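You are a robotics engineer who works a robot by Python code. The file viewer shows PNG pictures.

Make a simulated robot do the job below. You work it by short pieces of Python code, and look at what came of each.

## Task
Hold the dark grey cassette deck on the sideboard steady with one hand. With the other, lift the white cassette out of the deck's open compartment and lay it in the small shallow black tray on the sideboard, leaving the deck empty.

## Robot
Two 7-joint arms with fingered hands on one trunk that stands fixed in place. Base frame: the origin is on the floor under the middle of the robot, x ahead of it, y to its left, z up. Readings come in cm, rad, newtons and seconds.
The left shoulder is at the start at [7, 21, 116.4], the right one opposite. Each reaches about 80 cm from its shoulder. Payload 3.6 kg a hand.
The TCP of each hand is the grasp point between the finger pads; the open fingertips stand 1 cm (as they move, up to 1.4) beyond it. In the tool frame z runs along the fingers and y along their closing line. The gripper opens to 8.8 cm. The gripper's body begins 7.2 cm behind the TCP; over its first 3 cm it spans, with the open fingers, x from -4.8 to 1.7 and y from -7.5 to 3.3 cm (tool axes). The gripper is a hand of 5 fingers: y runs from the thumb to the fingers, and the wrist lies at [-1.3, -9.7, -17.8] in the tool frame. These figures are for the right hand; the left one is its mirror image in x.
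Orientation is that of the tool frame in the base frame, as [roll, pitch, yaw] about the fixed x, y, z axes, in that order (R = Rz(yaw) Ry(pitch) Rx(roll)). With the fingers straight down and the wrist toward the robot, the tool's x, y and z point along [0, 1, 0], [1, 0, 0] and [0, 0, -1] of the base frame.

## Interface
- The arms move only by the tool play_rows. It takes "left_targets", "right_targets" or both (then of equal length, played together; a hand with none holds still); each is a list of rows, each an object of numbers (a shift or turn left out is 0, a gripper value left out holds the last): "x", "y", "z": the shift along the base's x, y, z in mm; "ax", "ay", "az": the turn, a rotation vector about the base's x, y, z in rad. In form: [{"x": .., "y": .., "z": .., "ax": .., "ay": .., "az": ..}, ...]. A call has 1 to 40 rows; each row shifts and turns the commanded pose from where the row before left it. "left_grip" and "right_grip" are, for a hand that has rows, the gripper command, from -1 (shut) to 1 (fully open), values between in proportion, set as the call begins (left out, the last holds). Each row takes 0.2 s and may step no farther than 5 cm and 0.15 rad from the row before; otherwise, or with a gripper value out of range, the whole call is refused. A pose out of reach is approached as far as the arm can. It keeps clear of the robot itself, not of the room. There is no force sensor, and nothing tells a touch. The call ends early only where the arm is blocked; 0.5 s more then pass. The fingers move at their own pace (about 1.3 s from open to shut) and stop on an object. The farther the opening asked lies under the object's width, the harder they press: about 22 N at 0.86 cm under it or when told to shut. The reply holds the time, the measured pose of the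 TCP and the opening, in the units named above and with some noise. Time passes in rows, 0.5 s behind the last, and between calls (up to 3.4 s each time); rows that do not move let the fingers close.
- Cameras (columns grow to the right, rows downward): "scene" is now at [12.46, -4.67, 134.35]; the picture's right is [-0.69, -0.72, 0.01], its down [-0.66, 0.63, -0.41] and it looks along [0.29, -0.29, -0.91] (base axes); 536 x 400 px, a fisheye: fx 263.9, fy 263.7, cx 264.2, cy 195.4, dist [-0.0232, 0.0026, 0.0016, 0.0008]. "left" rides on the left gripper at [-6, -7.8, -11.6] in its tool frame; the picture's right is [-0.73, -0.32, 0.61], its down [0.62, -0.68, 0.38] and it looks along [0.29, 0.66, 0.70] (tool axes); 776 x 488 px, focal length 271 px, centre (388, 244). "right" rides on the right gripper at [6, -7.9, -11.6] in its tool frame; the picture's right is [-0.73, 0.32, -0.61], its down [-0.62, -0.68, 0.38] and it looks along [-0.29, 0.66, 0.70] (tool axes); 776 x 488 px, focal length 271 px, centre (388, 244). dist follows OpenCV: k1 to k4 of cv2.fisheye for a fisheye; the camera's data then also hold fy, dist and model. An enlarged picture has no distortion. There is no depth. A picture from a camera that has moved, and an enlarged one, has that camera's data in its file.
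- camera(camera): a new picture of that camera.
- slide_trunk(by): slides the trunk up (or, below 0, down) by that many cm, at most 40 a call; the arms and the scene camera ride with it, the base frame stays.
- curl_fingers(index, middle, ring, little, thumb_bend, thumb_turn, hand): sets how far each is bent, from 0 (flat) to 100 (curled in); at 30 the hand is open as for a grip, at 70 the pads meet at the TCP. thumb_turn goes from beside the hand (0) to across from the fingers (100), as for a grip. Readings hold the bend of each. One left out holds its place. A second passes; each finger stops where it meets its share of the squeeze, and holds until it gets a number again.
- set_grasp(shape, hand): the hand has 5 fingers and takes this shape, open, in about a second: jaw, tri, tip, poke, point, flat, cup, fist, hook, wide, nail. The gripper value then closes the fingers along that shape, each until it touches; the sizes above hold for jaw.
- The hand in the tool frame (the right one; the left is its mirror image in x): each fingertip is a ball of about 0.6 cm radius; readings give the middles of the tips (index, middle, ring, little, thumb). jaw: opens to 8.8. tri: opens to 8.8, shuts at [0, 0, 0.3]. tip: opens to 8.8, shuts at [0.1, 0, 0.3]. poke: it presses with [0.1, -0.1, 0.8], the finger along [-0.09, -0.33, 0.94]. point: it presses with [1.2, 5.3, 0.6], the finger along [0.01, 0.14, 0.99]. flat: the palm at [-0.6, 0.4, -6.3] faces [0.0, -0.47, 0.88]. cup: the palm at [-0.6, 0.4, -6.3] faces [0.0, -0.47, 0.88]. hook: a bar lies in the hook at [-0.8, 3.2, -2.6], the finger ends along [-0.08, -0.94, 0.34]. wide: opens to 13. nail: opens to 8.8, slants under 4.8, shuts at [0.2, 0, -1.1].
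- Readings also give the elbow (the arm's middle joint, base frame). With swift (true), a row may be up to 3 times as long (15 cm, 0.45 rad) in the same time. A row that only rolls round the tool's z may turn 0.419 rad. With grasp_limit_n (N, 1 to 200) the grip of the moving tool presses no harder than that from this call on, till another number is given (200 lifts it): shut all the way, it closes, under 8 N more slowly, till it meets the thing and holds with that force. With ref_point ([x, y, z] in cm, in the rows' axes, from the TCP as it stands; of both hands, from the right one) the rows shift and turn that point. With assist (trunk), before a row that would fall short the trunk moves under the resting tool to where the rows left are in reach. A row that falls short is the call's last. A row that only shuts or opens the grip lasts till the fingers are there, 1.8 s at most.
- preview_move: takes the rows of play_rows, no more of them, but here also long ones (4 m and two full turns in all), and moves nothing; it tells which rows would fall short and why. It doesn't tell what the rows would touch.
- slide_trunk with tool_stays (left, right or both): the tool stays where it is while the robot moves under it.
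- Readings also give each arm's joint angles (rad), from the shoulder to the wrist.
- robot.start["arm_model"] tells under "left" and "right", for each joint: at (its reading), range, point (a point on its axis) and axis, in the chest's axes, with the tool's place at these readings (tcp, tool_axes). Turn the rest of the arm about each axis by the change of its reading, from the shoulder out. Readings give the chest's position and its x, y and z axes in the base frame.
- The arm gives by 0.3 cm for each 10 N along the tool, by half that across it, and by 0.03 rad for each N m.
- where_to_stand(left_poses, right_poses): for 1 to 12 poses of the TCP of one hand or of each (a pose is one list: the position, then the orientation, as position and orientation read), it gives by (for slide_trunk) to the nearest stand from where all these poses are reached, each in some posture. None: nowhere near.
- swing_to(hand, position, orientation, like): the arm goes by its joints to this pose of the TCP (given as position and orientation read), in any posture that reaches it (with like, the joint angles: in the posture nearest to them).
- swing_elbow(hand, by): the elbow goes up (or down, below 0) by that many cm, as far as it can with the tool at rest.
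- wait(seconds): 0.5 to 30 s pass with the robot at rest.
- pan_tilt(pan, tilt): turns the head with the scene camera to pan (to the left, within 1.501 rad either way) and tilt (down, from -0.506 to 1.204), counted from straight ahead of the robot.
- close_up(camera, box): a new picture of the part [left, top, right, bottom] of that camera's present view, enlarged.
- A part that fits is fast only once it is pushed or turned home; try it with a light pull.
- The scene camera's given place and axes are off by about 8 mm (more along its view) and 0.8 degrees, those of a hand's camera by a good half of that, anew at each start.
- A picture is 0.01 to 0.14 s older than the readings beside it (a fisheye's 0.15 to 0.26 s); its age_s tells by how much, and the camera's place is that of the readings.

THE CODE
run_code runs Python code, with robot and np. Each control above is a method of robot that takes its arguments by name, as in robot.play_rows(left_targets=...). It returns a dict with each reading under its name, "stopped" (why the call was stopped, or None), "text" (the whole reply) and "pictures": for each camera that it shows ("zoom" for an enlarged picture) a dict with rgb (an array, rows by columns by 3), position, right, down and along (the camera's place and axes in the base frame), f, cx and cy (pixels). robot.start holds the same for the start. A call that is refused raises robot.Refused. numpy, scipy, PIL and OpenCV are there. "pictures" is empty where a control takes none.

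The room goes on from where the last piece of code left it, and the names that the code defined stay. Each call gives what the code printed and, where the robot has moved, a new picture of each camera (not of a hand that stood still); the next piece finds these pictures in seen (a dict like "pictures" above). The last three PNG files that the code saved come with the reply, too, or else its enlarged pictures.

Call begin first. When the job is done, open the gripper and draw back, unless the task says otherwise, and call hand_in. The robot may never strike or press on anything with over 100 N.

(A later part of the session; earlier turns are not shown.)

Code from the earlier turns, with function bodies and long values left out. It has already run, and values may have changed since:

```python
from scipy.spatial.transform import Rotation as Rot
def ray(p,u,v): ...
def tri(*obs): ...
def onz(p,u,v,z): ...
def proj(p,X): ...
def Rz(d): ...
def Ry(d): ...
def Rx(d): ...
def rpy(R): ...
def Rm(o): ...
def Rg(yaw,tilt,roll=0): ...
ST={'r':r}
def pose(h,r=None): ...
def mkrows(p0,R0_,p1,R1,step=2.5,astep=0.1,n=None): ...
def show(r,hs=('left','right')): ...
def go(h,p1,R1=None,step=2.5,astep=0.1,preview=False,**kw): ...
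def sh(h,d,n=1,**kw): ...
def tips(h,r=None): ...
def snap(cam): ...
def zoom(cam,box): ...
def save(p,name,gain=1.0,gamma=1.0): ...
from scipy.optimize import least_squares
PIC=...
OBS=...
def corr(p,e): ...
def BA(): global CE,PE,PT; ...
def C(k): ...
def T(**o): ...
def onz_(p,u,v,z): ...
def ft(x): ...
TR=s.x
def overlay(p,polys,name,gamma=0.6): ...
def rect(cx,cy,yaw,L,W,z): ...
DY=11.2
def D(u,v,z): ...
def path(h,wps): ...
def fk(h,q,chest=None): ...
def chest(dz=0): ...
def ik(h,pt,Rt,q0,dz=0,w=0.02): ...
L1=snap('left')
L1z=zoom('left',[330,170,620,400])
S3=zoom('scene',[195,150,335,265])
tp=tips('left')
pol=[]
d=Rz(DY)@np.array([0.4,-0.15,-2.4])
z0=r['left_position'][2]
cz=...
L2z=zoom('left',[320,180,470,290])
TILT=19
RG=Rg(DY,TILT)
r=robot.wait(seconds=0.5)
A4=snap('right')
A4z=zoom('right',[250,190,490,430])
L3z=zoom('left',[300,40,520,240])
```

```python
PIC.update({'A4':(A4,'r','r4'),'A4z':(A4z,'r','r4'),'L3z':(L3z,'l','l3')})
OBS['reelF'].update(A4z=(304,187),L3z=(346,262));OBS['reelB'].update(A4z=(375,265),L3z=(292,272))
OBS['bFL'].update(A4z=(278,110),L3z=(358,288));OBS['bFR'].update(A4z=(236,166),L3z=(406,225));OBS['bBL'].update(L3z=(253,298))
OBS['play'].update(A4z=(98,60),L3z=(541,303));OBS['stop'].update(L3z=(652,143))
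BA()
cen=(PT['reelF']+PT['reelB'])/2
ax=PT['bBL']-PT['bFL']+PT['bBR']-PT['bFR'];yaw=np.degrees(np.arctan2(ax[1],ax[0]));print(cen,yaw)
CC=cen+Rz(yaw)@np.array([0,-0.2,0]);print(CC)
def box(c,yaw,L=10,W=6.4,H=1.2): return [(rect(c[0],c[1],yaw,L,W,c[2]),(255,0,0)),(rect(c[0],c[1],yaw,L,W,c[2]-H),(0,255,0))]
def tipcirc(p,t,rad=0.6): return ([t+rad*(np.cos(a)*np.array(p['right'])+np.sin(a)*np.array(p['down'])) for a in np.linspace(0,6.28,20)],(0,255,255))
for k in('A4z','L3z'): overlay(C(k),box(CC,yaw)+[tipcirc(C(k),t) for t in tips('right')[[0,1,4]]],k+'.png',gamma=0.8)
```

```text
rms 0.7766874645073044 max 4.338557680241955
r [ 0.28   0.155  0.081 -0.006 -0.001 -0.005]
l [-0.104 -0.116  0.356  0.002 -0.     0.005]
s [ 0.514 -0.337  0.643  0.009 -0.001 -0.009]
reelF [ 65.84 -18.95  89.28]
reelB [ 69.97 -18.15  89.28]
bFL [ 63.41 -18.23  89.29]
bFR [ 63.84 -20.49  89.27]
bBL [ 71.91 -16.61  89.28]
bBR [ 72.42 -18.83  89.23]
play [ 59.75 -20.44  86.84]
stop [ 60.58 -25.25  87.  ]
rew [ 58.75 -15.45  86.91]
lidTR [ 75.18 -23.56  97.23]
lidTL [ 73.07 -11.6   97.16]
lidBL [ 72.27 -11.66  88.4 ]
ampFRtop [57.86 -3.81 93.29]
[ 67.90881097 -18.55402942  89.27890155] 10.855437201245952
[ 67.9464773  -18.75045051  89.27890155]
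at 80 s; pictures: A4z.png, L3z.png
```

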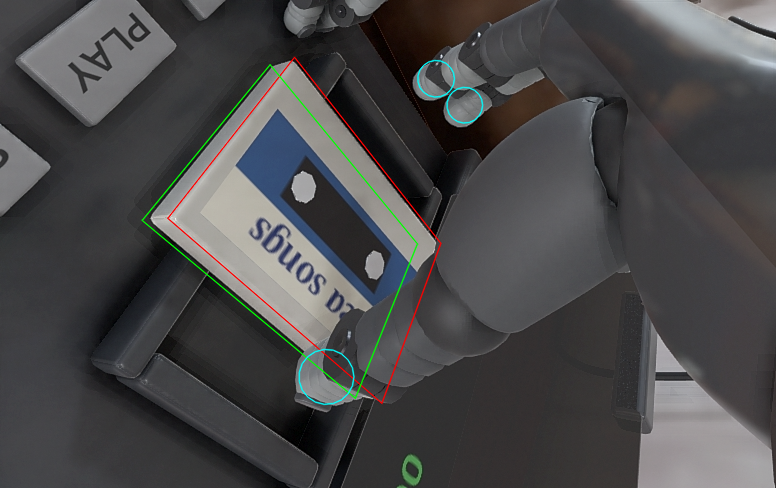

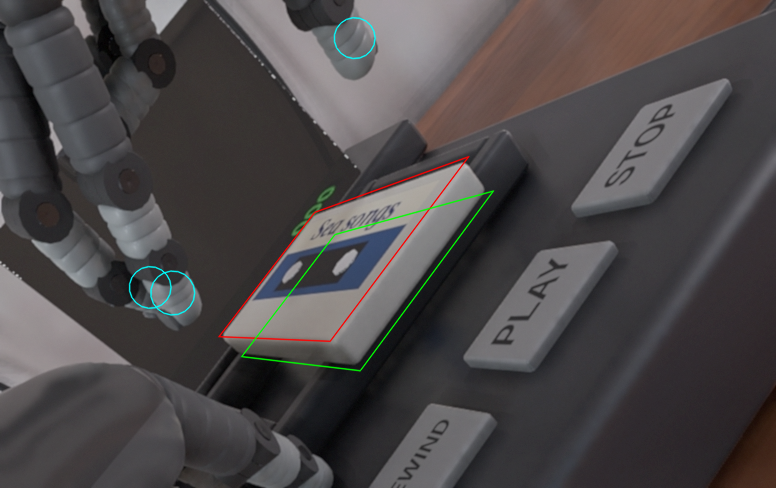

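```python
tpR=tips('right');tpL=tips('left')
KN=[(tpR[0],dict(A4z=(431,82),L3z=(180,304))),(tpR[1],dict(A4z=(462,108))),(tpR[4],dict(A4z=(323,380),L3z=(355,58))),
    (tpL[0],dict(A4z=(300,21),L3z=(311,478))),(tpL[4],dict(A4=(267,87)))]
def BA():
    global CE,PE,PT
    names=list(OBS);shots=sorted({v[2] for v in PIC.values()})
    X0=np.array([tri(*[(PIC[k][0],*uv) for k,uv in OBS[n].items()])[0] for n in names]+[k[0] for k in KN])
    def unpack(x):
        ce={c:x[6*i:6*i+6] for i,c in enumerate('rls')};o=18
        pe={s:x[o+6*i:o+6*i+6] for i,s in enumerate(shots)};o+=6*len(shots)
        return ce,pe,x[o:].reshape(-1,3)
    obs=[OBS[n] for n in names]+[k[1] for k in KN]
    def f(x):
        ce,pe,X=unpack(x);res=[]
        P={k:corr(p,ce[c]+pe[s]) for k,(p,c,s) in PIC.items()}
        for n,(o,Xi) in enumerate(zip(obs,X)):
            wt=3 if n>=len(names) or names[n] in('play','stop','rew') else 1.3
            for k,uv in o.items():
                res+=list((proj(P[k],Xi)-uv)/max(1.0,P[k]['f']/600)/wt)
        for k,Xi in zip(KN,X[len(names):]): res+=list((Xi-k[0])/0.08)
        for c in 'rl': res+=list(ce[c][:3]/0.3)+list(ce[c][3:]/0.006)
        res+=list(ce['s'][:3]/0.6)+list(ce['s'][3:]/0.01)
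        for s in shots: res+=list(pe[s][:3]/0.1)+list(pe[s][3:]/0.003)
        return np.array(res)
    x0=np.r_[np.zeros(18+6*len(shots)),X0.ravel()]
    s=least_squares(f,x0,loss='soft_l1',x_scale='jac');CE,PE,X=unpack(s.x);PT=dict(zip(names,X))
    print('rms',np.sqrt(np.mean(s.fun**2)),'max',abs(s.fun).max())
    for c in CE: print(c,CE[c].round(3))
    for n in names: print(n,PT[n].round(2))
    for k,Xi in zip(KN,X[len(names):]): print((Xi-k[0]).round(2))
BA()
cen=(PT['reelF']+PT['reelB'])/2
ax=PT['bBL']-PT['bFL']+PT['bBR']-PT['bFR'];yaw=np.degrees(np.arctan2(ax[1],ax[0]))
CC=cen+Rz(yaw)@np.array([0,-0.2,0]);print(CC,yaw)
for k in('A4z','L3z'): overlay(C(k),box(CC,yaw,H=1.0)+[tipcirc(C(k),t) for t in tips('right')[[0,1,4]]],k+'.png',gamma=0.8)
```

```text
rms 0.47074455595484704 max 2.3946382834351163
r [ 0.369  0.041 -0.136 -0.006  0.001 -0.005]
l [-0.146 -0.23  -0.031  0.002 -0.002  0.004]
s [ 0.393 -0.411  0.479  0.01   0.002 -0.008]
reelF [ 65.69 -19.03  89.59]
reelB [ 69.81 -18.23  89.59]
bFL [ 63.26 -18.31  89.6 ]
bFR [ 63.69 -20.57  89.58]
bBL [ 71.75 -16.69  89.6 ]
bBR [ 72.26 -18.91  89.55]
play [ 59.63 -20.56  87.09]
stop [ 60.4  -25.34  87.32]
rew [ 58.61 -15.53  87.18]
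lidTR [ 74.99 -23.63  97.55]
lidTL [ 72.89 -11.69  97.46]
lidBL [ 72.12 -11.75  88.71]
ampFRtop [57.72 -3.93 93.61]
[-0.01  0.01 -0.02]
[0.   0.01 0.02]
[ 0.06  0.02 -0.02]
[-0.   -0.05 -0.  ]
[-0.01 -0.01 -0.  ]
[ 67.7882642  -18.83047286  89.5912836 ] 10.908647767669628
at 80 s; pictures: A4z.png, L3z.png
```

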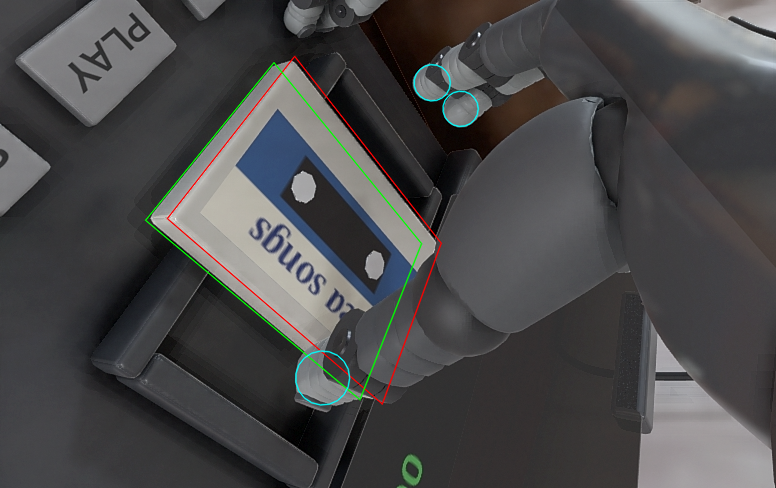

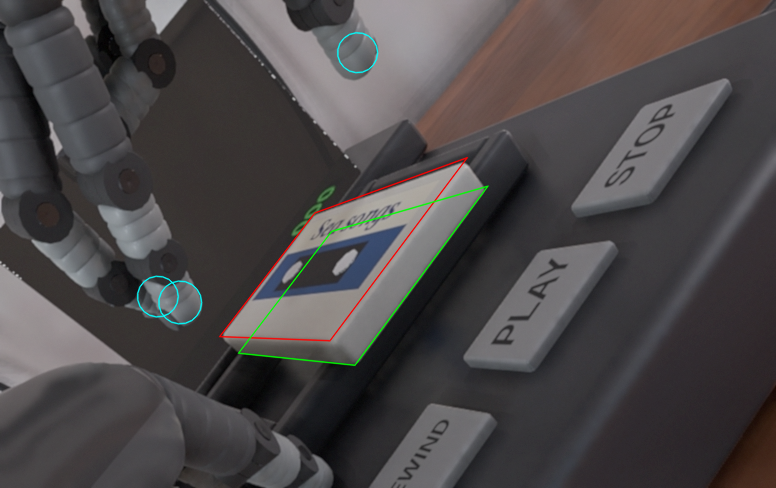

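```python
pG=np.array([CC[0],CC[1],89.47])+Rz(DY)@np.array([-0.1,0,0])
r=go('right',pG+[-0.1,0,1.6],Rg(11,TILT),step=0.8,right_grip=0.76)
r=robot.wait(seconds=0.5);ST['r']=r;print(r['right_position'],r['right_grip_width'])
r=go('right',pG,Rg(11,TILT),step=0.5)
r=robot.wait(seconds=0.5);show(r);print(pG,tips('right'))
A5z=zoom('right',[260,170,500,430]);L4z=zoom('left',[310,80,490,220])
save(A5z,'a5z.png',gamma=0.8);save(L4z,'l4z.png',gamma=0.7)
```

```text
t 83.8 stopped None
right [67.72, -18.82, 91.0] [3.14, 0.322, -2.95] w 7.82 bend [35.0, 35.0, 95.0, 96.0, 33.0, 98.0] 
   q [1.569, 0.574, -1.539, 0.887, 2.189, -1.243, -1.669] elbow [34.3, -35.59, 108.42]
[67.72, -18.82, 91.01] 7.82
t 86.2 stopped None
right [67.81, -18.84, 89.48] [-3.142, 0.335, -2.951] w 7.82 bend [35.0, 35.0, 95.0, 96.0, 33.0, 98.0] 
   q [1.539, 0.579, -1.532, 0.895, 2.176, -1.213, -1.688] elbow [34.03, -35.31, 107.79]
t 87.1 stopped None
left [57.32, -11.71, 86.33] [2.868, -0.003, 1.311] w 8.1 bend [30.0, 30.0, 30.0, 30.0, 35.0, 97.0] 
   q [1.808, 0.014, -2.059, 1.634, -2.426, 1.045, -1.332] elbow [37.08, 18.81, 114.61]
right [67.83, -18.86, 89.47] [-3.141, 0.336, -2.95] w 7.82 bend [35.0, 35.0, 95.0, 96.0, 33.0, 98.0] 
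   q [1.539, 0.579, -1.532, 0.895, 2.176, -1.213, -1.688] elbow [34.03, -35.31, 107.79]
[ 67.69016869 -18.84989629  89.47      ] [[ 66.42 -14.56  88.96]
 [ 67.72 -14.25  89.41]
 [ 68.37 -19.34  94.56]
 [ 69.19 -19.3   95.32]
 [ 68.78 -23.24  89.19]]
at 88 s; pictures: scene, right, a5z.png, l4z.png
```

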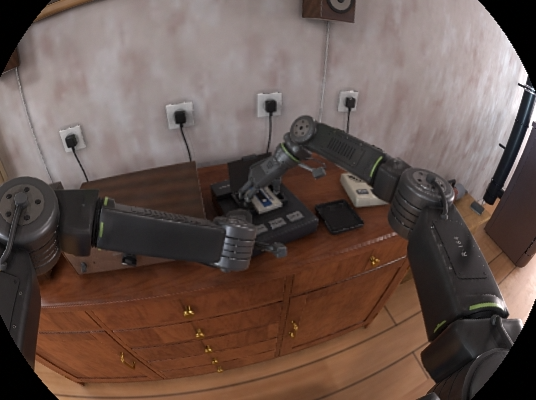

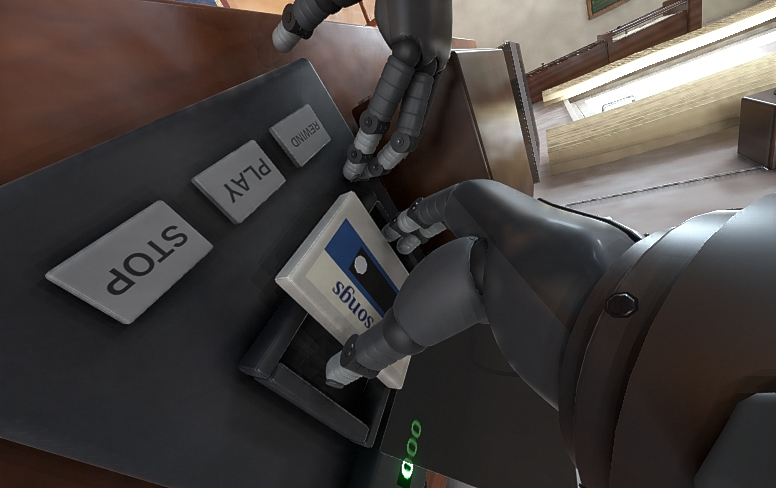

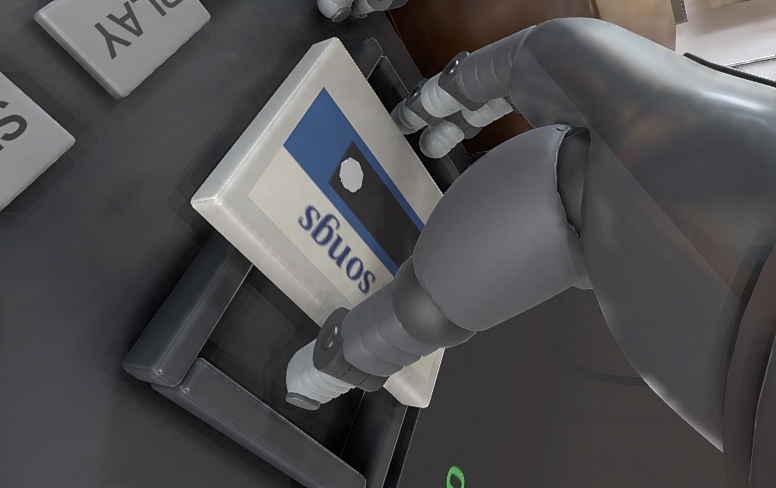

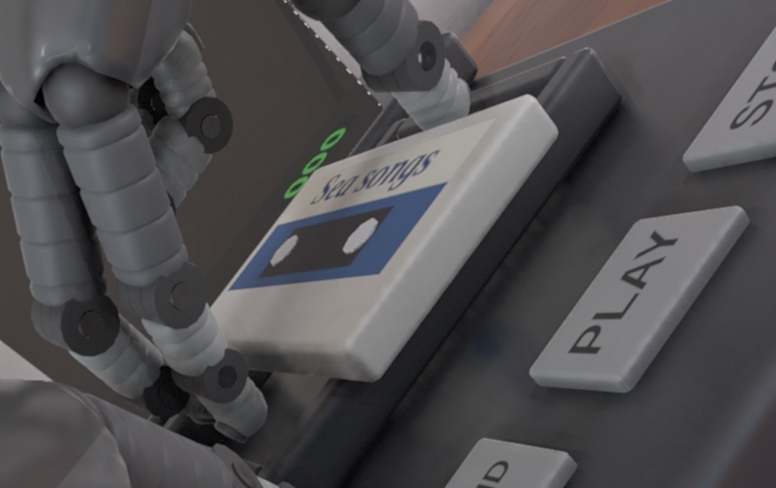

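```python
r=robot.play_rows(right_targets=[{}]*5,right_grip=-1,grasp_limit_n=10);show(r);print(r['right_fingertips'],tips('right'))
A6z=zoom('right',[260,170,500,430]);L5z=zoom('left',[310,80,490,220])
save(A6z,'a6z.png',gamma=0.8);save(L5z,'l5z.png',gamma=0.7)
```

```text
t 92.5 stopped None
left [57.31, -11.69, 86.34] [2.868, -0.003, 1.311] w 8.11 bend [30.0, 30.0, 30.0, 30.0, 35.0, 97.0] 
   q [1.808, 0.014, -2.059, 1.634, -2.426, 1.045, -1.332] elbow [37.08, 18.81, 114.61]
right [67.7, -18.91, 89.39] [-3.141, 0.336, -2.948] w 5.94 bend [46.0, 46.0, 100.0, 100.0, 41.0, 99.0] 
   q [1.538, 0.581, -1.531, 0.899, 2.175, -1.211, -1.688] elbow [34.36, -35.58, 107.76]
[[0.64, 3.24, 0.4], [-0.67, 3.27, 0.27], [-2.09, -0.65, -5.31], [-3.12, -0.54, -5.82], [0.02, -3.86, 0.28]] [[ 66.61 -15.82  88.8 ]
 [ 67.78 -15.56  89.35]
 [ 68.04 -19.5   95.09]
 [ 68.81 -19.24  95.91]
 [ 68.51 -22.68  89.12]]
at 94 s; pictures: scene, right, a6z.png, l5z.png
```

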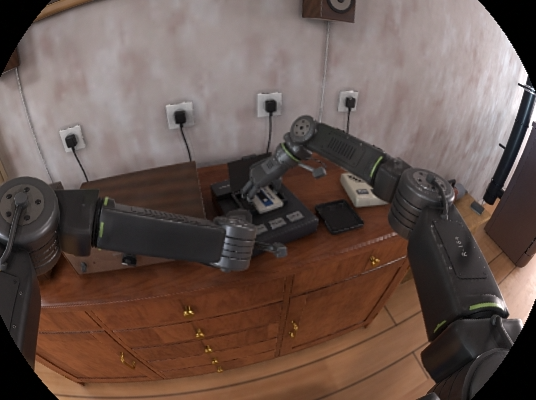

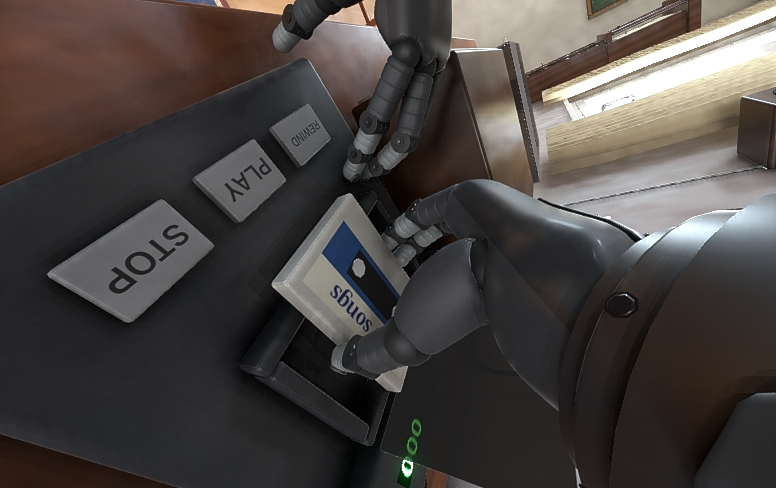

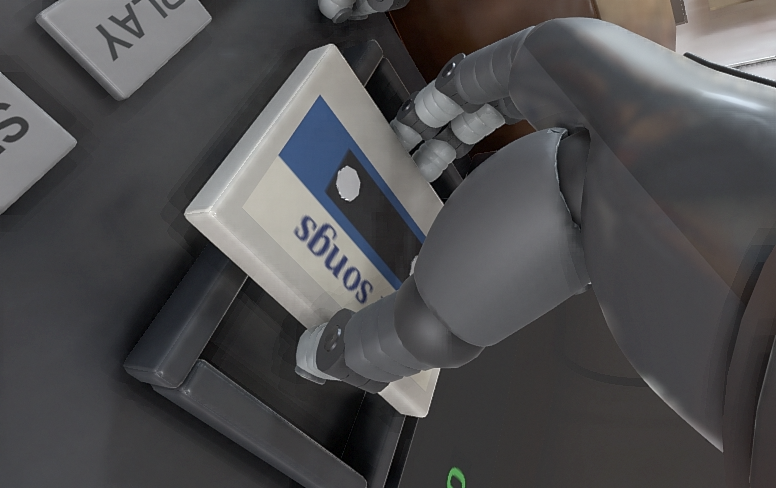

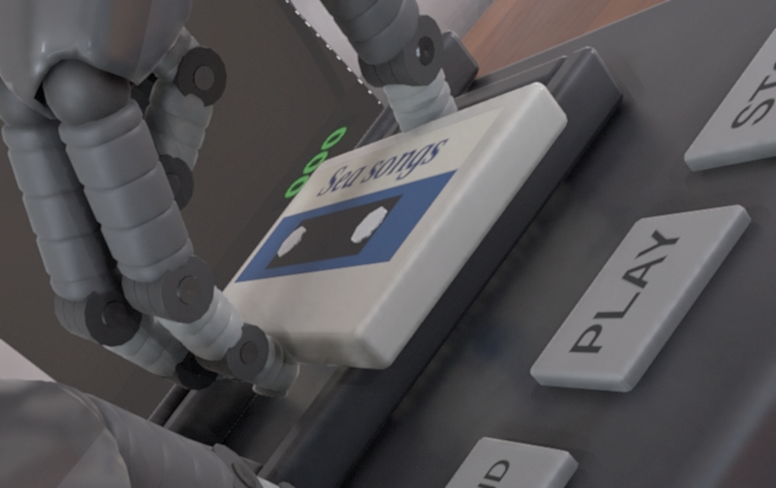

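```python
r=sh('right',Rz(DY)@np.array([-0.4,0,2.0]),n=6)
r=robot.wait(seconds=0.5);show(r);print(r['right_fingertips'])
A7z=zoom('right',[260,170,500,430]);L6z=zoom('left',[310,50,490,220])
save(A7z,'a7z.png',gamma=0.8);save(L6z,'l6z.png',gamma=0.7)
```

```text
t 97.3 stopped None
right [67.42, -18.89, 91.39] [3.141, 0.337, -2.944] w 5.94 bend [46.0, 46.0, 100.0, 100.0, 41.0, 99.0] 
   q [1.567, 0.606, -1.518, 0.942, 2.166, -1.234, -1.651] elbow [33.81, -36.13, 108.94]
t 98.1 stopped None
left [57.31, -11.71, 86.33] [2.867, -0.003, 1.31] w 8.09 bend [30.0, 30.0, 30.0, 30.0, 35.0, 97.0] 
   q [1.808, 0.014, -2.059, 1.634, -2.426, 1.044, -1.332] elbow [37.08, 18.81, 114.61]
right [67.4, -18.89, 91.4] [3.141, 0.337, -2.944] w 5.94 bend [46.0, 46.0, 100.0, 100.0, 41.0, 99.0] 
   q [1.567, 0.606, -1.518, 0.944, 2.166, -1.234, -1.651] elbow [33.81, -36.13, 108.94]
[[0.64, 3.24, 0.4], [-0.67, 3.27, 0.27], [-2.09, -0.4, -5.48], [-3.15, -0.52, -5.96], [0.02, -3.86, 0.28]]
at 99 s; pictures: scene, right, a7z.png, l6z.png
```

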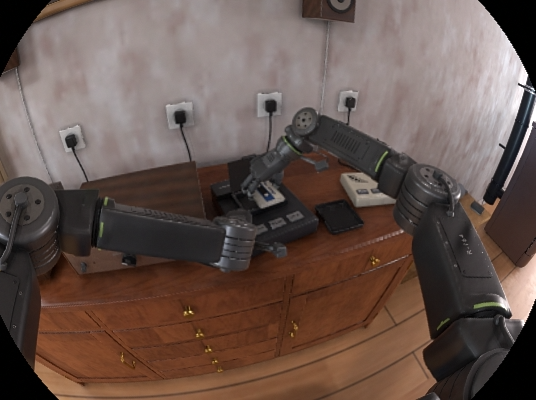

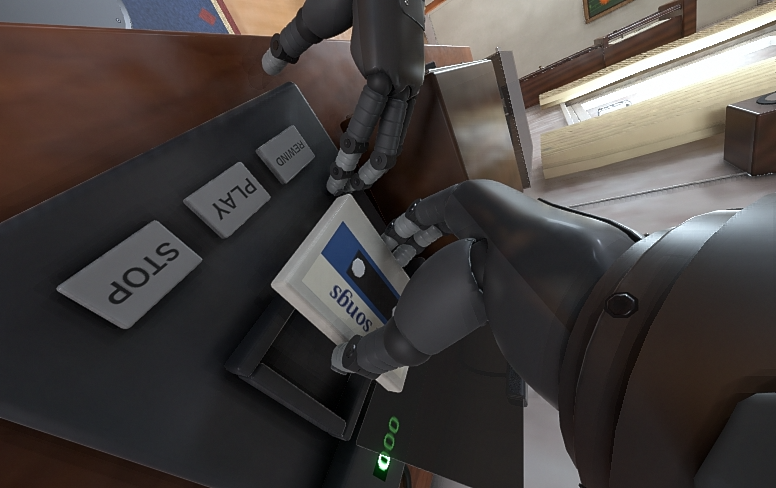

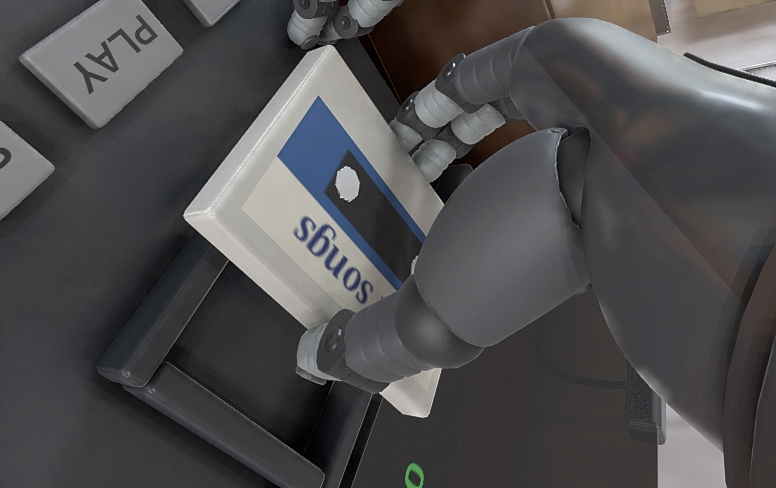

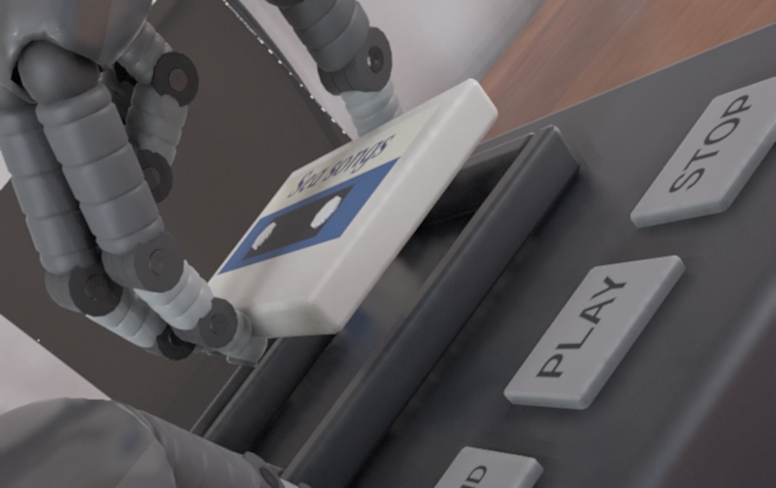

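```python
s=least_squares(ft,TR);TR=s.x;print('tray',TR.round(2))
r=sh('right',Rz(DY)@np.array([-1.0,-0.5,4.0]),n=5)
r=go('right',[TR[0],TR[1]+0.3,93.5],Rg(TR[2],TILT),step=1.5)
r=go('right',[TR[0],TR[1]+0.3,87.5],Rg(TR[2],TILT),step=1.0)
r=robot.wait(seconds=0.5);show(r);print(r['right_fingertips'])
A8=snap('right');A8z=zoom('right',[170,160,490,470]);S4=zoom('scene',[305,172,375,242]);L7=snap('left')
save(A8z,'a8z.png',gamma=0.7);save(S4,'s4.png',gamma=0.7)
```

```text
tray [ 61.15 -38.92   0.14  11.26  10.36  83.65]
t 103.0 stopped None
right [66.57, -19.6, 95.45] [-3.139, 0.336, -2.947] w 5.87 bend [46.0, 46.0, 100.0, 100.0, 41.0, 99.0] 
   q [1.618, 0.646, -1.497, 1.0, 2.152, -1.276, -1.592] elbow [33.13, -36.97, 110.78]
t 106.6 stopped None
right [60.94, -38.65, 93.5] [3.14, 0.331, 3.14] w 5.84 bend [46.0, 46.0, 100.0, 100.0, 41.0, 99.0] 
   q [1.503, 1.038, -1.386, 1.07, 2.135, -1.351, -1.707] elbow [25.04, -45.73, 109.1]
t 108.8 stopped None
right [61.11, -38.62, 87.52] [3.14, 0.334, -3.141] w 5.79 bend [46.0, 46.0, 100.0, 100.0, 41.0, 99.0] 
   q [1.365, 1.025, -1.361, 1.051, 2.14, -1.26, -1.794] elbow [25.11, -45.8, 106.75]
t 109.6 stopped None
left [57.3, -11.7, 86.33] [2.867, -0.003, 1.314] w 8.14 bend [30.0, 30.0, 30.0, 30.0, 35.0, 97.0] 
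   q [1.782, 0.01, -2.073, 1.623, -2.454, 1.042, -1.316] elbow [37.46, 18.84, 114.97]
right [61.15, -38.6, 87.5] [3.14, 0.334, -3.141] w 5.95 bend [46.0, 46.0, 100.0, 100.0, 40.0, 98.0] 
   q [1.365, 1.023, -1.361, 1.047, 2.138, -1.26, -1.794] elbow [25.17, -45.5, 106.82]
[[0.66, 3.19, 0.24], [-0.76, 3.15, 0.44], [-2.09, -0.4, -5.48], [-3.15, -0.52, -5.96], [0.12, -4.1, 0.26]]
at 112 s; pictures: scene, right, a8z.png, s4.png
```

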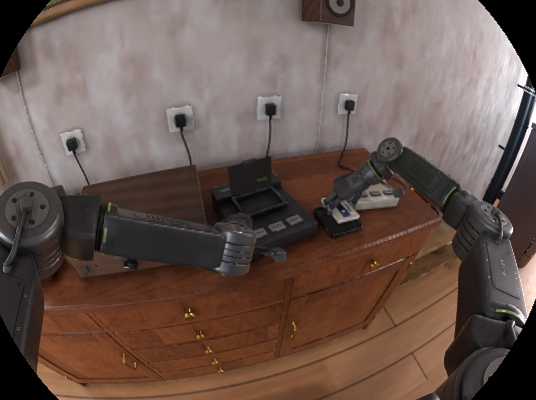

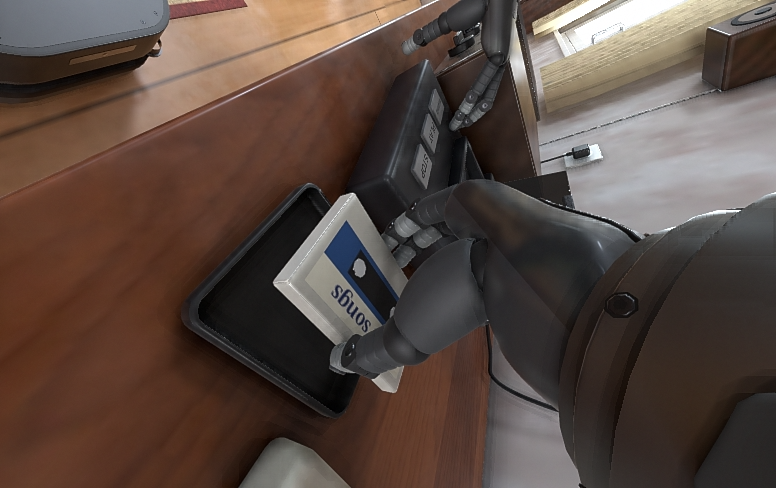

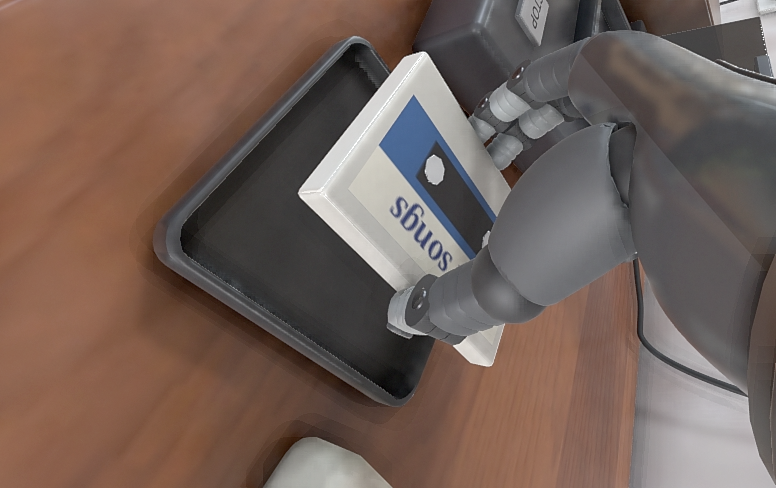

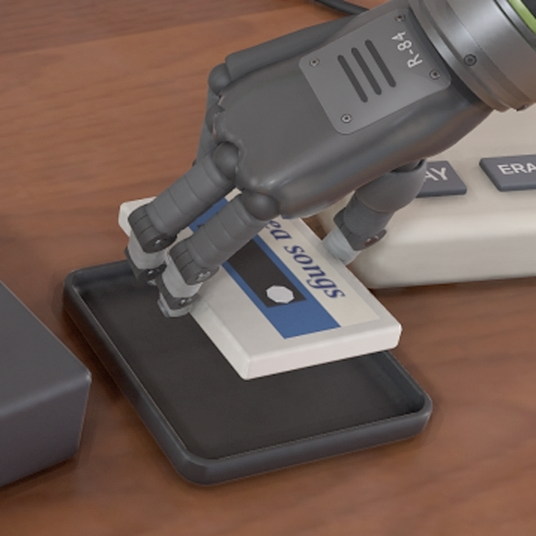

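```python
PE['r8']=np.zeros(6);PE['s4']=np.zeros(6)
PIC.update({'A8z':(A8z,'r','r8'),'S4':(S4,'s','s4')})
Mc={k:Rz(-yaw)@(PT[k]-CC) for k in('reelF','reelB','bFL','bFR','bBL','bBR')}
# corner points as marked in A4z, for a consistent model
def top(uv,z=89.52): return Rz(-yaw)@(onz_(C('A4z'),*uv,z)-CC)
Mc['FR']=top((172,218));Mc['FL']=top((294,63));Mc['BR']=np.array([4.92,-3.1,-0.07])
print({k:v.round(2) for k,v in Mc.items()})
ob={'A8z':dict(reelF=(434,170),bFL=(415,96),bFR=(379,145),FR=(321,194),FL=(426,54),BR=(492,363)),
    'S4':dict(reelF=(280,294),bFL=(284,340),bFR=(343,326),FL=(251,361),FR=(400,324))}
def fp(x,keys):
    R=Rot.from_rotvec(x[3:6]).as_matrix();res=[]
    for k in keys:
        for n,uv in ob[k].items():
            res+=list((proj(C(k),x[:3]+R@Mc[n]+(x[6:9] if k=='S4' else 0))-uv)/(1.5 if k=='A8z' else 2))
    return np.r_[res,x[6:9]/0.3]
for keys in(['A8z'],['A8z','S4']):
    s=least_squares(fp,[61.2,-39,87.6,0,0,0,0,0,0],args=(keys,));xc=s.x;print(xc[:3].round(2),np.degrees(xc[3:6]).round(1),xc[6:].round(2),abs(s.fun).max().round(1))
Rc=Rot.from_rotvec(xc[3:6]).as_matrix()
cor=[xc[:3]+Rc@np.array([a*5,b*3.2,0]) for a,b in((1,1),(1,-1),(-1,-1),(-1,1))]
low=[np.r_[c_[:2],TR[5]] for c_ in cor]
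for k in('A8z','S4'): overlay(C(k),[(rect(*TR),(255,0,0)),(cor,(0,255,0)),(low,(0,255,255))],k+'.png',gamma=0.7)
```

```text
{'reelF': array([-2.1,  0.2, -0. ]), 'reelB': array([2.1, 0.2, 0. ]), 'bFL': array([-4.35,  1.37,  0.01]), 'bFR': array([-4.35, -0.94, -0.01]), 'bBL': array([4.3 , 1.35, 0.01]), 'bBR': array([ 4.38, -0.92, -0.04]), 'FR': array([-4.87, -3.09, -0.07]), 'FL': array([-4.83,  3.07, -0.07]), 'BR': array([ 4.92, -3.1 , -0.07])}
[ 61.27 -38.74  87.5 ] [1.2 2.2 0.1] [0. 0. 0.] 0.9
[ 61.22 -38.78  87.53] [0.1 2.8 0.3] [-0.14 -0.16  0.1 ] 1.5
at 112 s; pictures: A8z.png, S4.png
```

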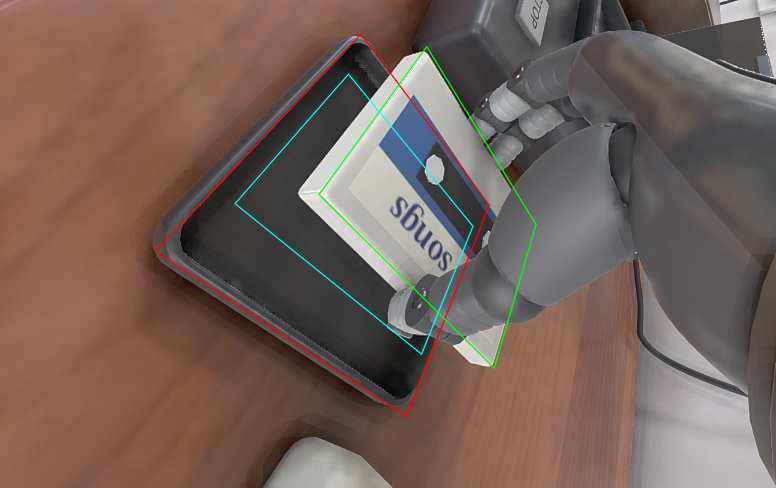

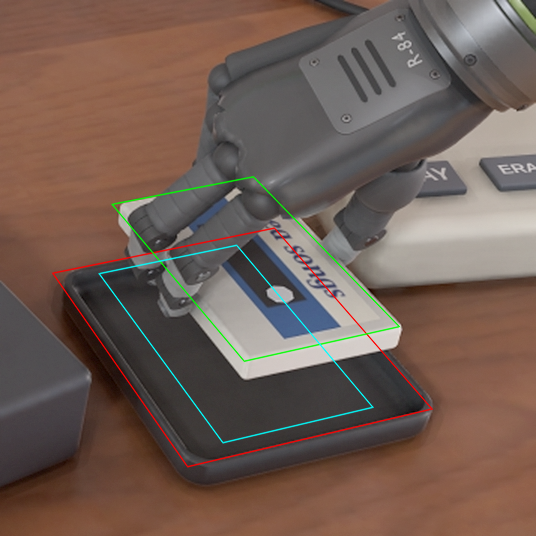

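```python
r=sh('right',[-0.08,-0.12,-2.7],n=6)
r=robot.wait(seconds=0.5);show(r,('right',));print(tips('right'))
A9z=zoom('right',[190,130,490,450]);S5=zoom('scene',[308,182,370,244])
save(A9z,'a9z.png',gamma=0.7);save(S5,'s5.png',gamma=0.7)
```

```text
t 115.3 stopped None
right [61.11, -38.73, 84.98] [3.14, 0.334, -3.141] w 5.83 bend [46.0, 46.0, 100.0, 100.0, 41.0, 99.0] 
   q [1.306, 1.009, -1.347, 1.025, 2.143, -1.227, -1.838] elbow [25.31, -45.59, 105.58]
t 116.2 stopped None
right [61.12, -38.72, 84.98] [3.14, 0.334, -3.141] w 5.76 bend [46.0, 46.0, 100.0, 100.0, 42.0, 98.0] 
   q [1.306, 1.009, -1.347, 1.026, 2.143, -1.227, -1.838] elbow [25.31, -45.59, 105.58]
[[ 60.57 -35.53  84.54]
 [ 61.87 -35.53  84.96]
 [ 61.3  -39.13  90.84]
 [ 62.14 -39.25  91.64]
 [ 61.09 -42.74  84.77]]
at 117 s; pictures: scene, right, a9z.png, s5.png
```

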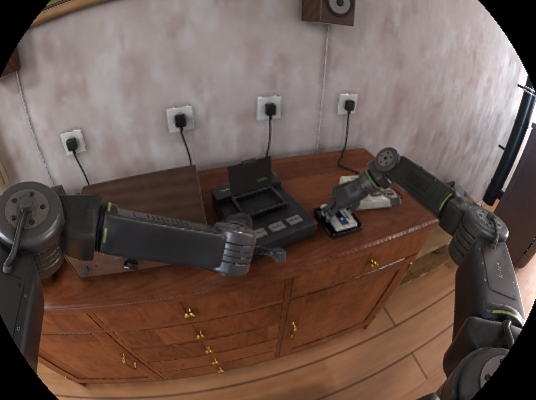

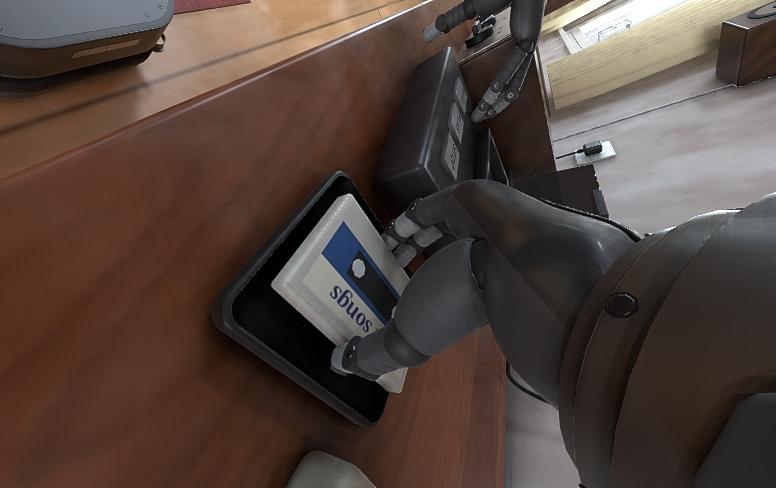

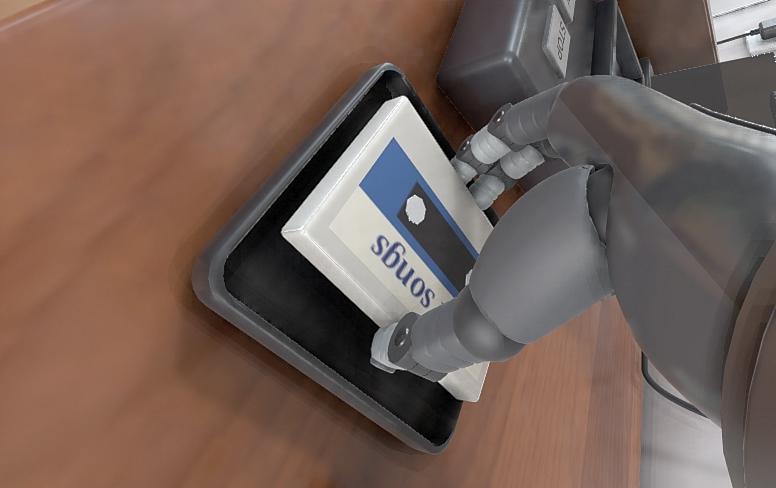

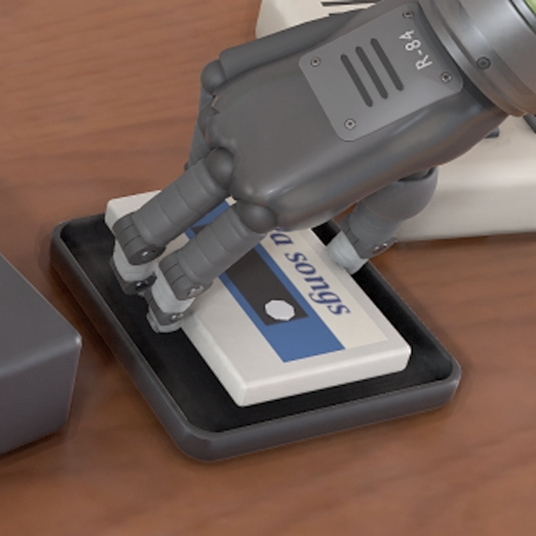

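```python
PE['r9']=np.zeros(6);PE['s5']=np.zeros(6)
PIC.update({'A9z':(A9z,'r','r9'),'S5':(S5,'s','s5')})
A9b=zoom('right',[340,350,430,435]);save(A9b,'a9b.png',gamma=0.6)
PIC['A9b']=(A9b,'r','r9')
ob={'A9z':dict(reelF=(415,209),bFL=(395,137),bFR=(359,185),FR=(302,232),FL=(406,98),BR=(477,399)),
    'S5':dict(reelF=(280,309),bFL=(283,362),bFR=(346,348),FL=(246,387),FR=(409,347))}
def fp(x,keys):
    R=Rot.from_rotvec(x[3:6]).as_matrix();res=[]
    for k in keys:
        for n,uv in ob[k].items():
            res+=list((proj(C(k),x[:3]+R@Mc[n]+(x[6:9] if k[0]=='S' else 0))-uv)/(1.5 if k[0]=='A' else 2))
    return np.r_[res,x[6:9]/0.3]
for keys in(['A9z'],['A9z','S5']):
    s=least_squares(fp,[61.2,-39,85,0,0,0,0,0,0],args=(keys,));xc=s.x;print(xc[:3].round(2),np.degrees(xc[3:6]).round(1),xc[6:].round(2),abs(s.fun).max().round(1))
for zz in (83.4,83.65,83.9):
    print(zz,'front inner',onz(C('A9z'),300,173,zz),onz(C('A9z'),240,240,zz),'back outer',onz(C('A9z'),455,428,zz),
      '| scene front inner',onz(C('S5'),330,405,zz),'back outer',onz(C('S5'),85,217,zz))
Rc=Rot.from_rotvec(xc[3:6]).as_matrix()
cor=[xc[:3]+Rc@np.array([a*5,b*3.2,-1]) for a,b in((1,1),(1,-1),(-1,-1),(-1,1))];print(np.round(cor,2))
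for k in('A9z','S5'): overlay(C(k),[(rect(*TR),(255,0,0)),(cor,(0,255,0))],k+'.png',gamma=0.7)
```

```text
[ 61.05 -38.85  84.96] [ 1.4  0.1 -0.2] [0. 0. 0.] 0.7
[ 61.01 -38.89  84.99] [ 0.3  0.6 -0.1] [-0.1 -0.1  0.1] 1.8
83.4 front inner [ 55.65 -39.96  83.4 ] [ 55.59 -42.57  83.4 ] back outer [ 67.15 -42.79  83.4 ] | scene front inner [ 55.77 -39.29  83.4 ] back outer [ 66.93 -35.76  83.4 ]
83.65 front inner [ 55.56 -40.11  83.65] [ 55.5  -42.66  83.65] back outer [ 66.79 -42.88  83.65] | scene front inner [ 55.58 -39.1   83.65] back outer [ 66.67 -35.6   83.65]
83.9 front inner [ 55.47 -40.26  83.9 ] [ 55.41 -42.75  83.9 ] back outer [ 66.44 -42.96  83.9 ] | scene front inner [ 55.38 -38.92  83.9 ] back outer [ 66.42 -35.43  83.9 ]
[[ 66.   -35.69  83.95]
 [ 65.99 -42.09  83.92]
 [ 55.99 -42.08  84.02]
 [ 56.   -35.68  84.06]]
at 119 s; pictures: a9b.png, A9z.png, S5.png
```

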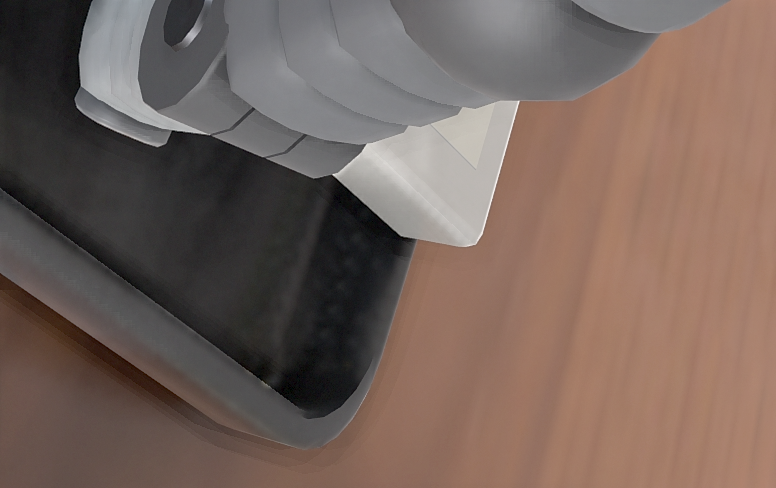

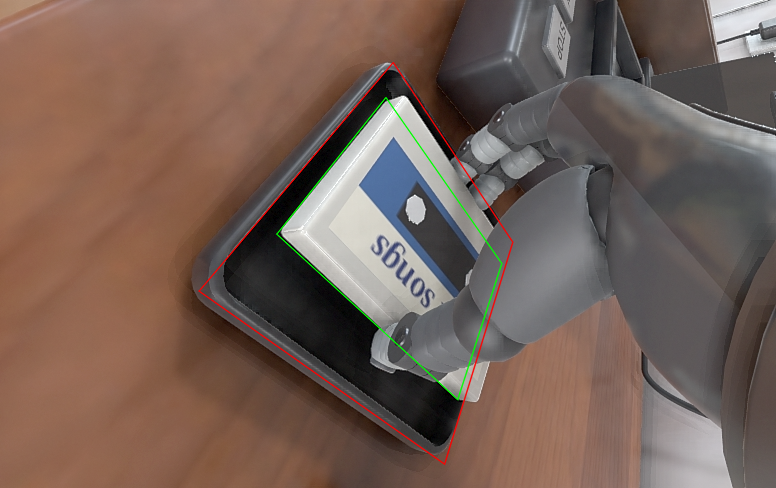

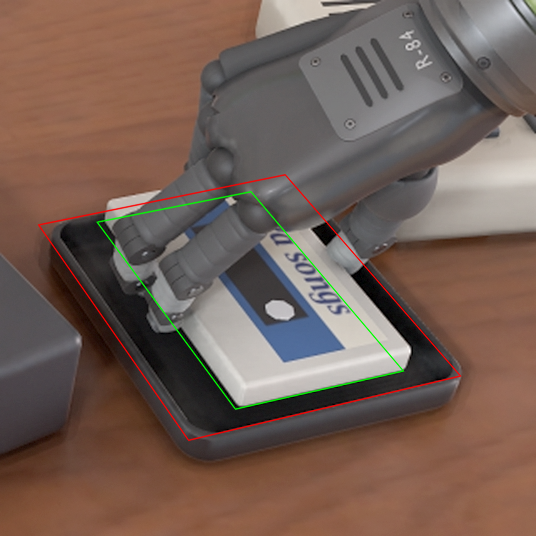

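```python
cz=ST['r']['right_position'][2]
for dz in (0.3,0.3,0.2,0.15,0.15,0.15,0.15):
    r=robot.play_rows(right_targets=[dict(z=-10*dz),{}]);ST['r']=r;cz-=dz
    print(round(cz,2),r['right_position'],round(r['right_position'][2]-cz,2),r['right_orientation'],r['right_bend'],r['right_grip_width'],tips('right')[[0,1,4],2],r['stopped'])
    if (r['right_position'][2]-cz>0.14 and cz<84.3) or r['stopped']: break
A10z=zoom('right',[190,130,490,450]);S6=zoom('scene',[308,182,370,244])
save(A10z,'a10z.png',gamma=0.7);save(S6,'s6.png',gamma=0.7)
```

```text
84.68 [61.09, -38.66, 84.52] -0.16 [3.14, 0.334, -3.141] [46.0, 46.0, 100.0, 100.0, 42.0, 99.0] 5.76 [84.08 84.5  84.3 ] None
84.38 [61.06, -38.82, 84.14] -0.24 [3.14, 0.334, -3.141] [46.0, 46.0, 100.0, 100.0, 42.0, 99.0] 5.76 [83.7  84.12 83.92] None
84.18 [61.11, -38.67, 83.99] -0.19 [3.135, 0.336, 3.14] [46.0, 46.0, 100.0, 100.0, 42.0, 99.0] 5.76 [83.57 83.99 83.74] None
84.03 [61.11, -38.65, 83.98] -0.05 [3.135, 0.336, 3.14] [46.0, 46.0, 100.0, 100.0, 42.0, 99.0] 5.76 [83.56 83.98 83.73] None
83.88 [61.0, -38.58, 84.07] 0.19 [3.133, 0.336, 3.139] [47.0, 46.0, 100.0, 100.0, 42.0, 99.0] 5.72 [83.65 84.07 83.8 ] None
at 128 s; pictures: scene, right, a10z.png, s6.png
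```

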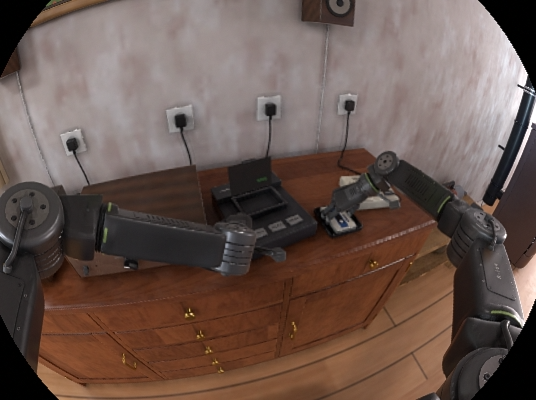

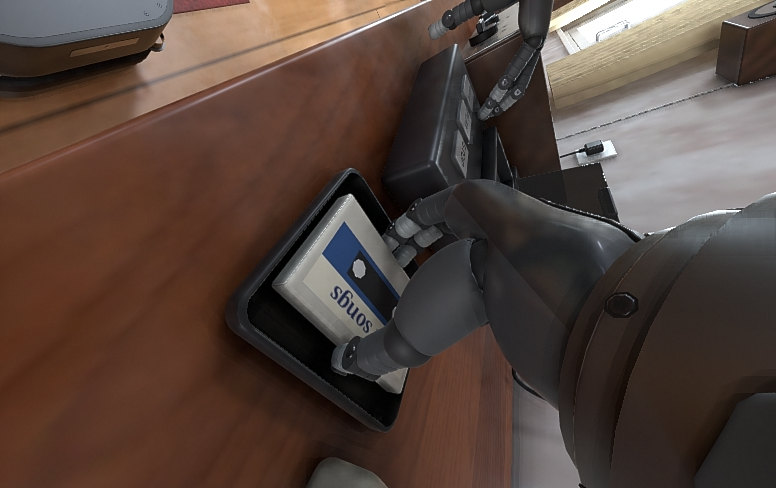

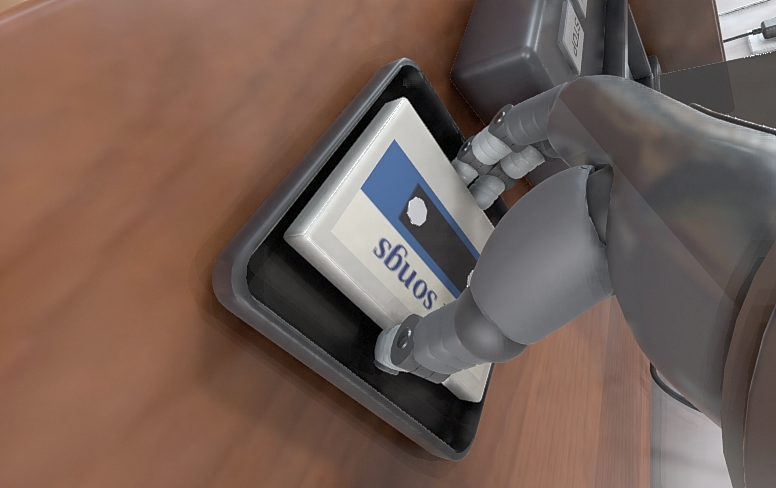

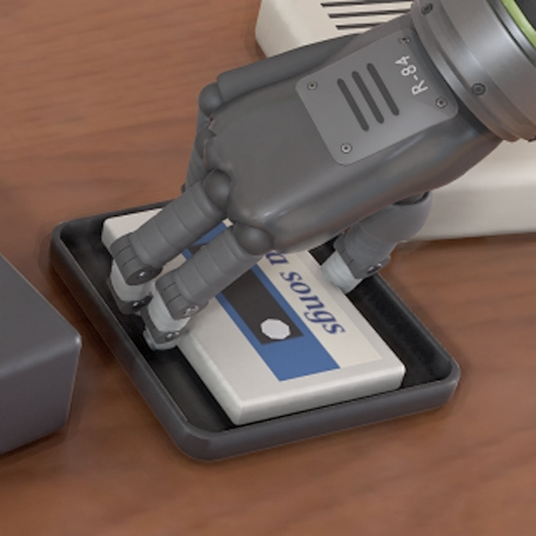

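```python
r=robot.play_rows(right_targets=[dict(z=2.8),{}]);show(r,('right',))
r=robot.play_rows(right_targets=[{},dict(y=-1.2),dict(y=-1.2),{},{}],right_grip=0.63);show(r,('right',));print(tips('right'))
A11z=zoom('right',[190,130,490,450]);S7=zoom('scene',[308,182,370,244])
save(A11z,'a11z.png',gamma=0.7);save(S7,'s7.png',gamma=0.7)
```

```text
t 130.0 stopped None
right [61.02, -38.58, 84.07] [3.136, 0.336, 3.14] w 5.72 bend [47.0, 46.0, 100.0, 100.0, 42.0, 99.0] 
   q [1.281, 1.0, -1.337, 1.009, 2.149, -1.22, -1.855] elbow [25.55, -45.39, 105.23]
t 132.8 stopped None
right [61.0, -38.86, 83.97] [3.139, 0.337, 3.139] w 7.14 bend [37.0, 37.0, 95.0, 96.0, 38.0, 98.0] 
   q [1.283, 1.002, -1.337, 1.007, 2.143, -1.222, -1.857] elbow [25.22, -45.2, 104.82]
[[ 60.32 -34.59  83.46]
 [ 61.73 -34.67  83.89]
 [ 61.4  -39.51  89.09]
 [ 62.05 -39.5   89.92]
 [ 61.02 -43.22  83.79]]
at 134 s; pictures: scene, right, a11z.png, s7.png
```

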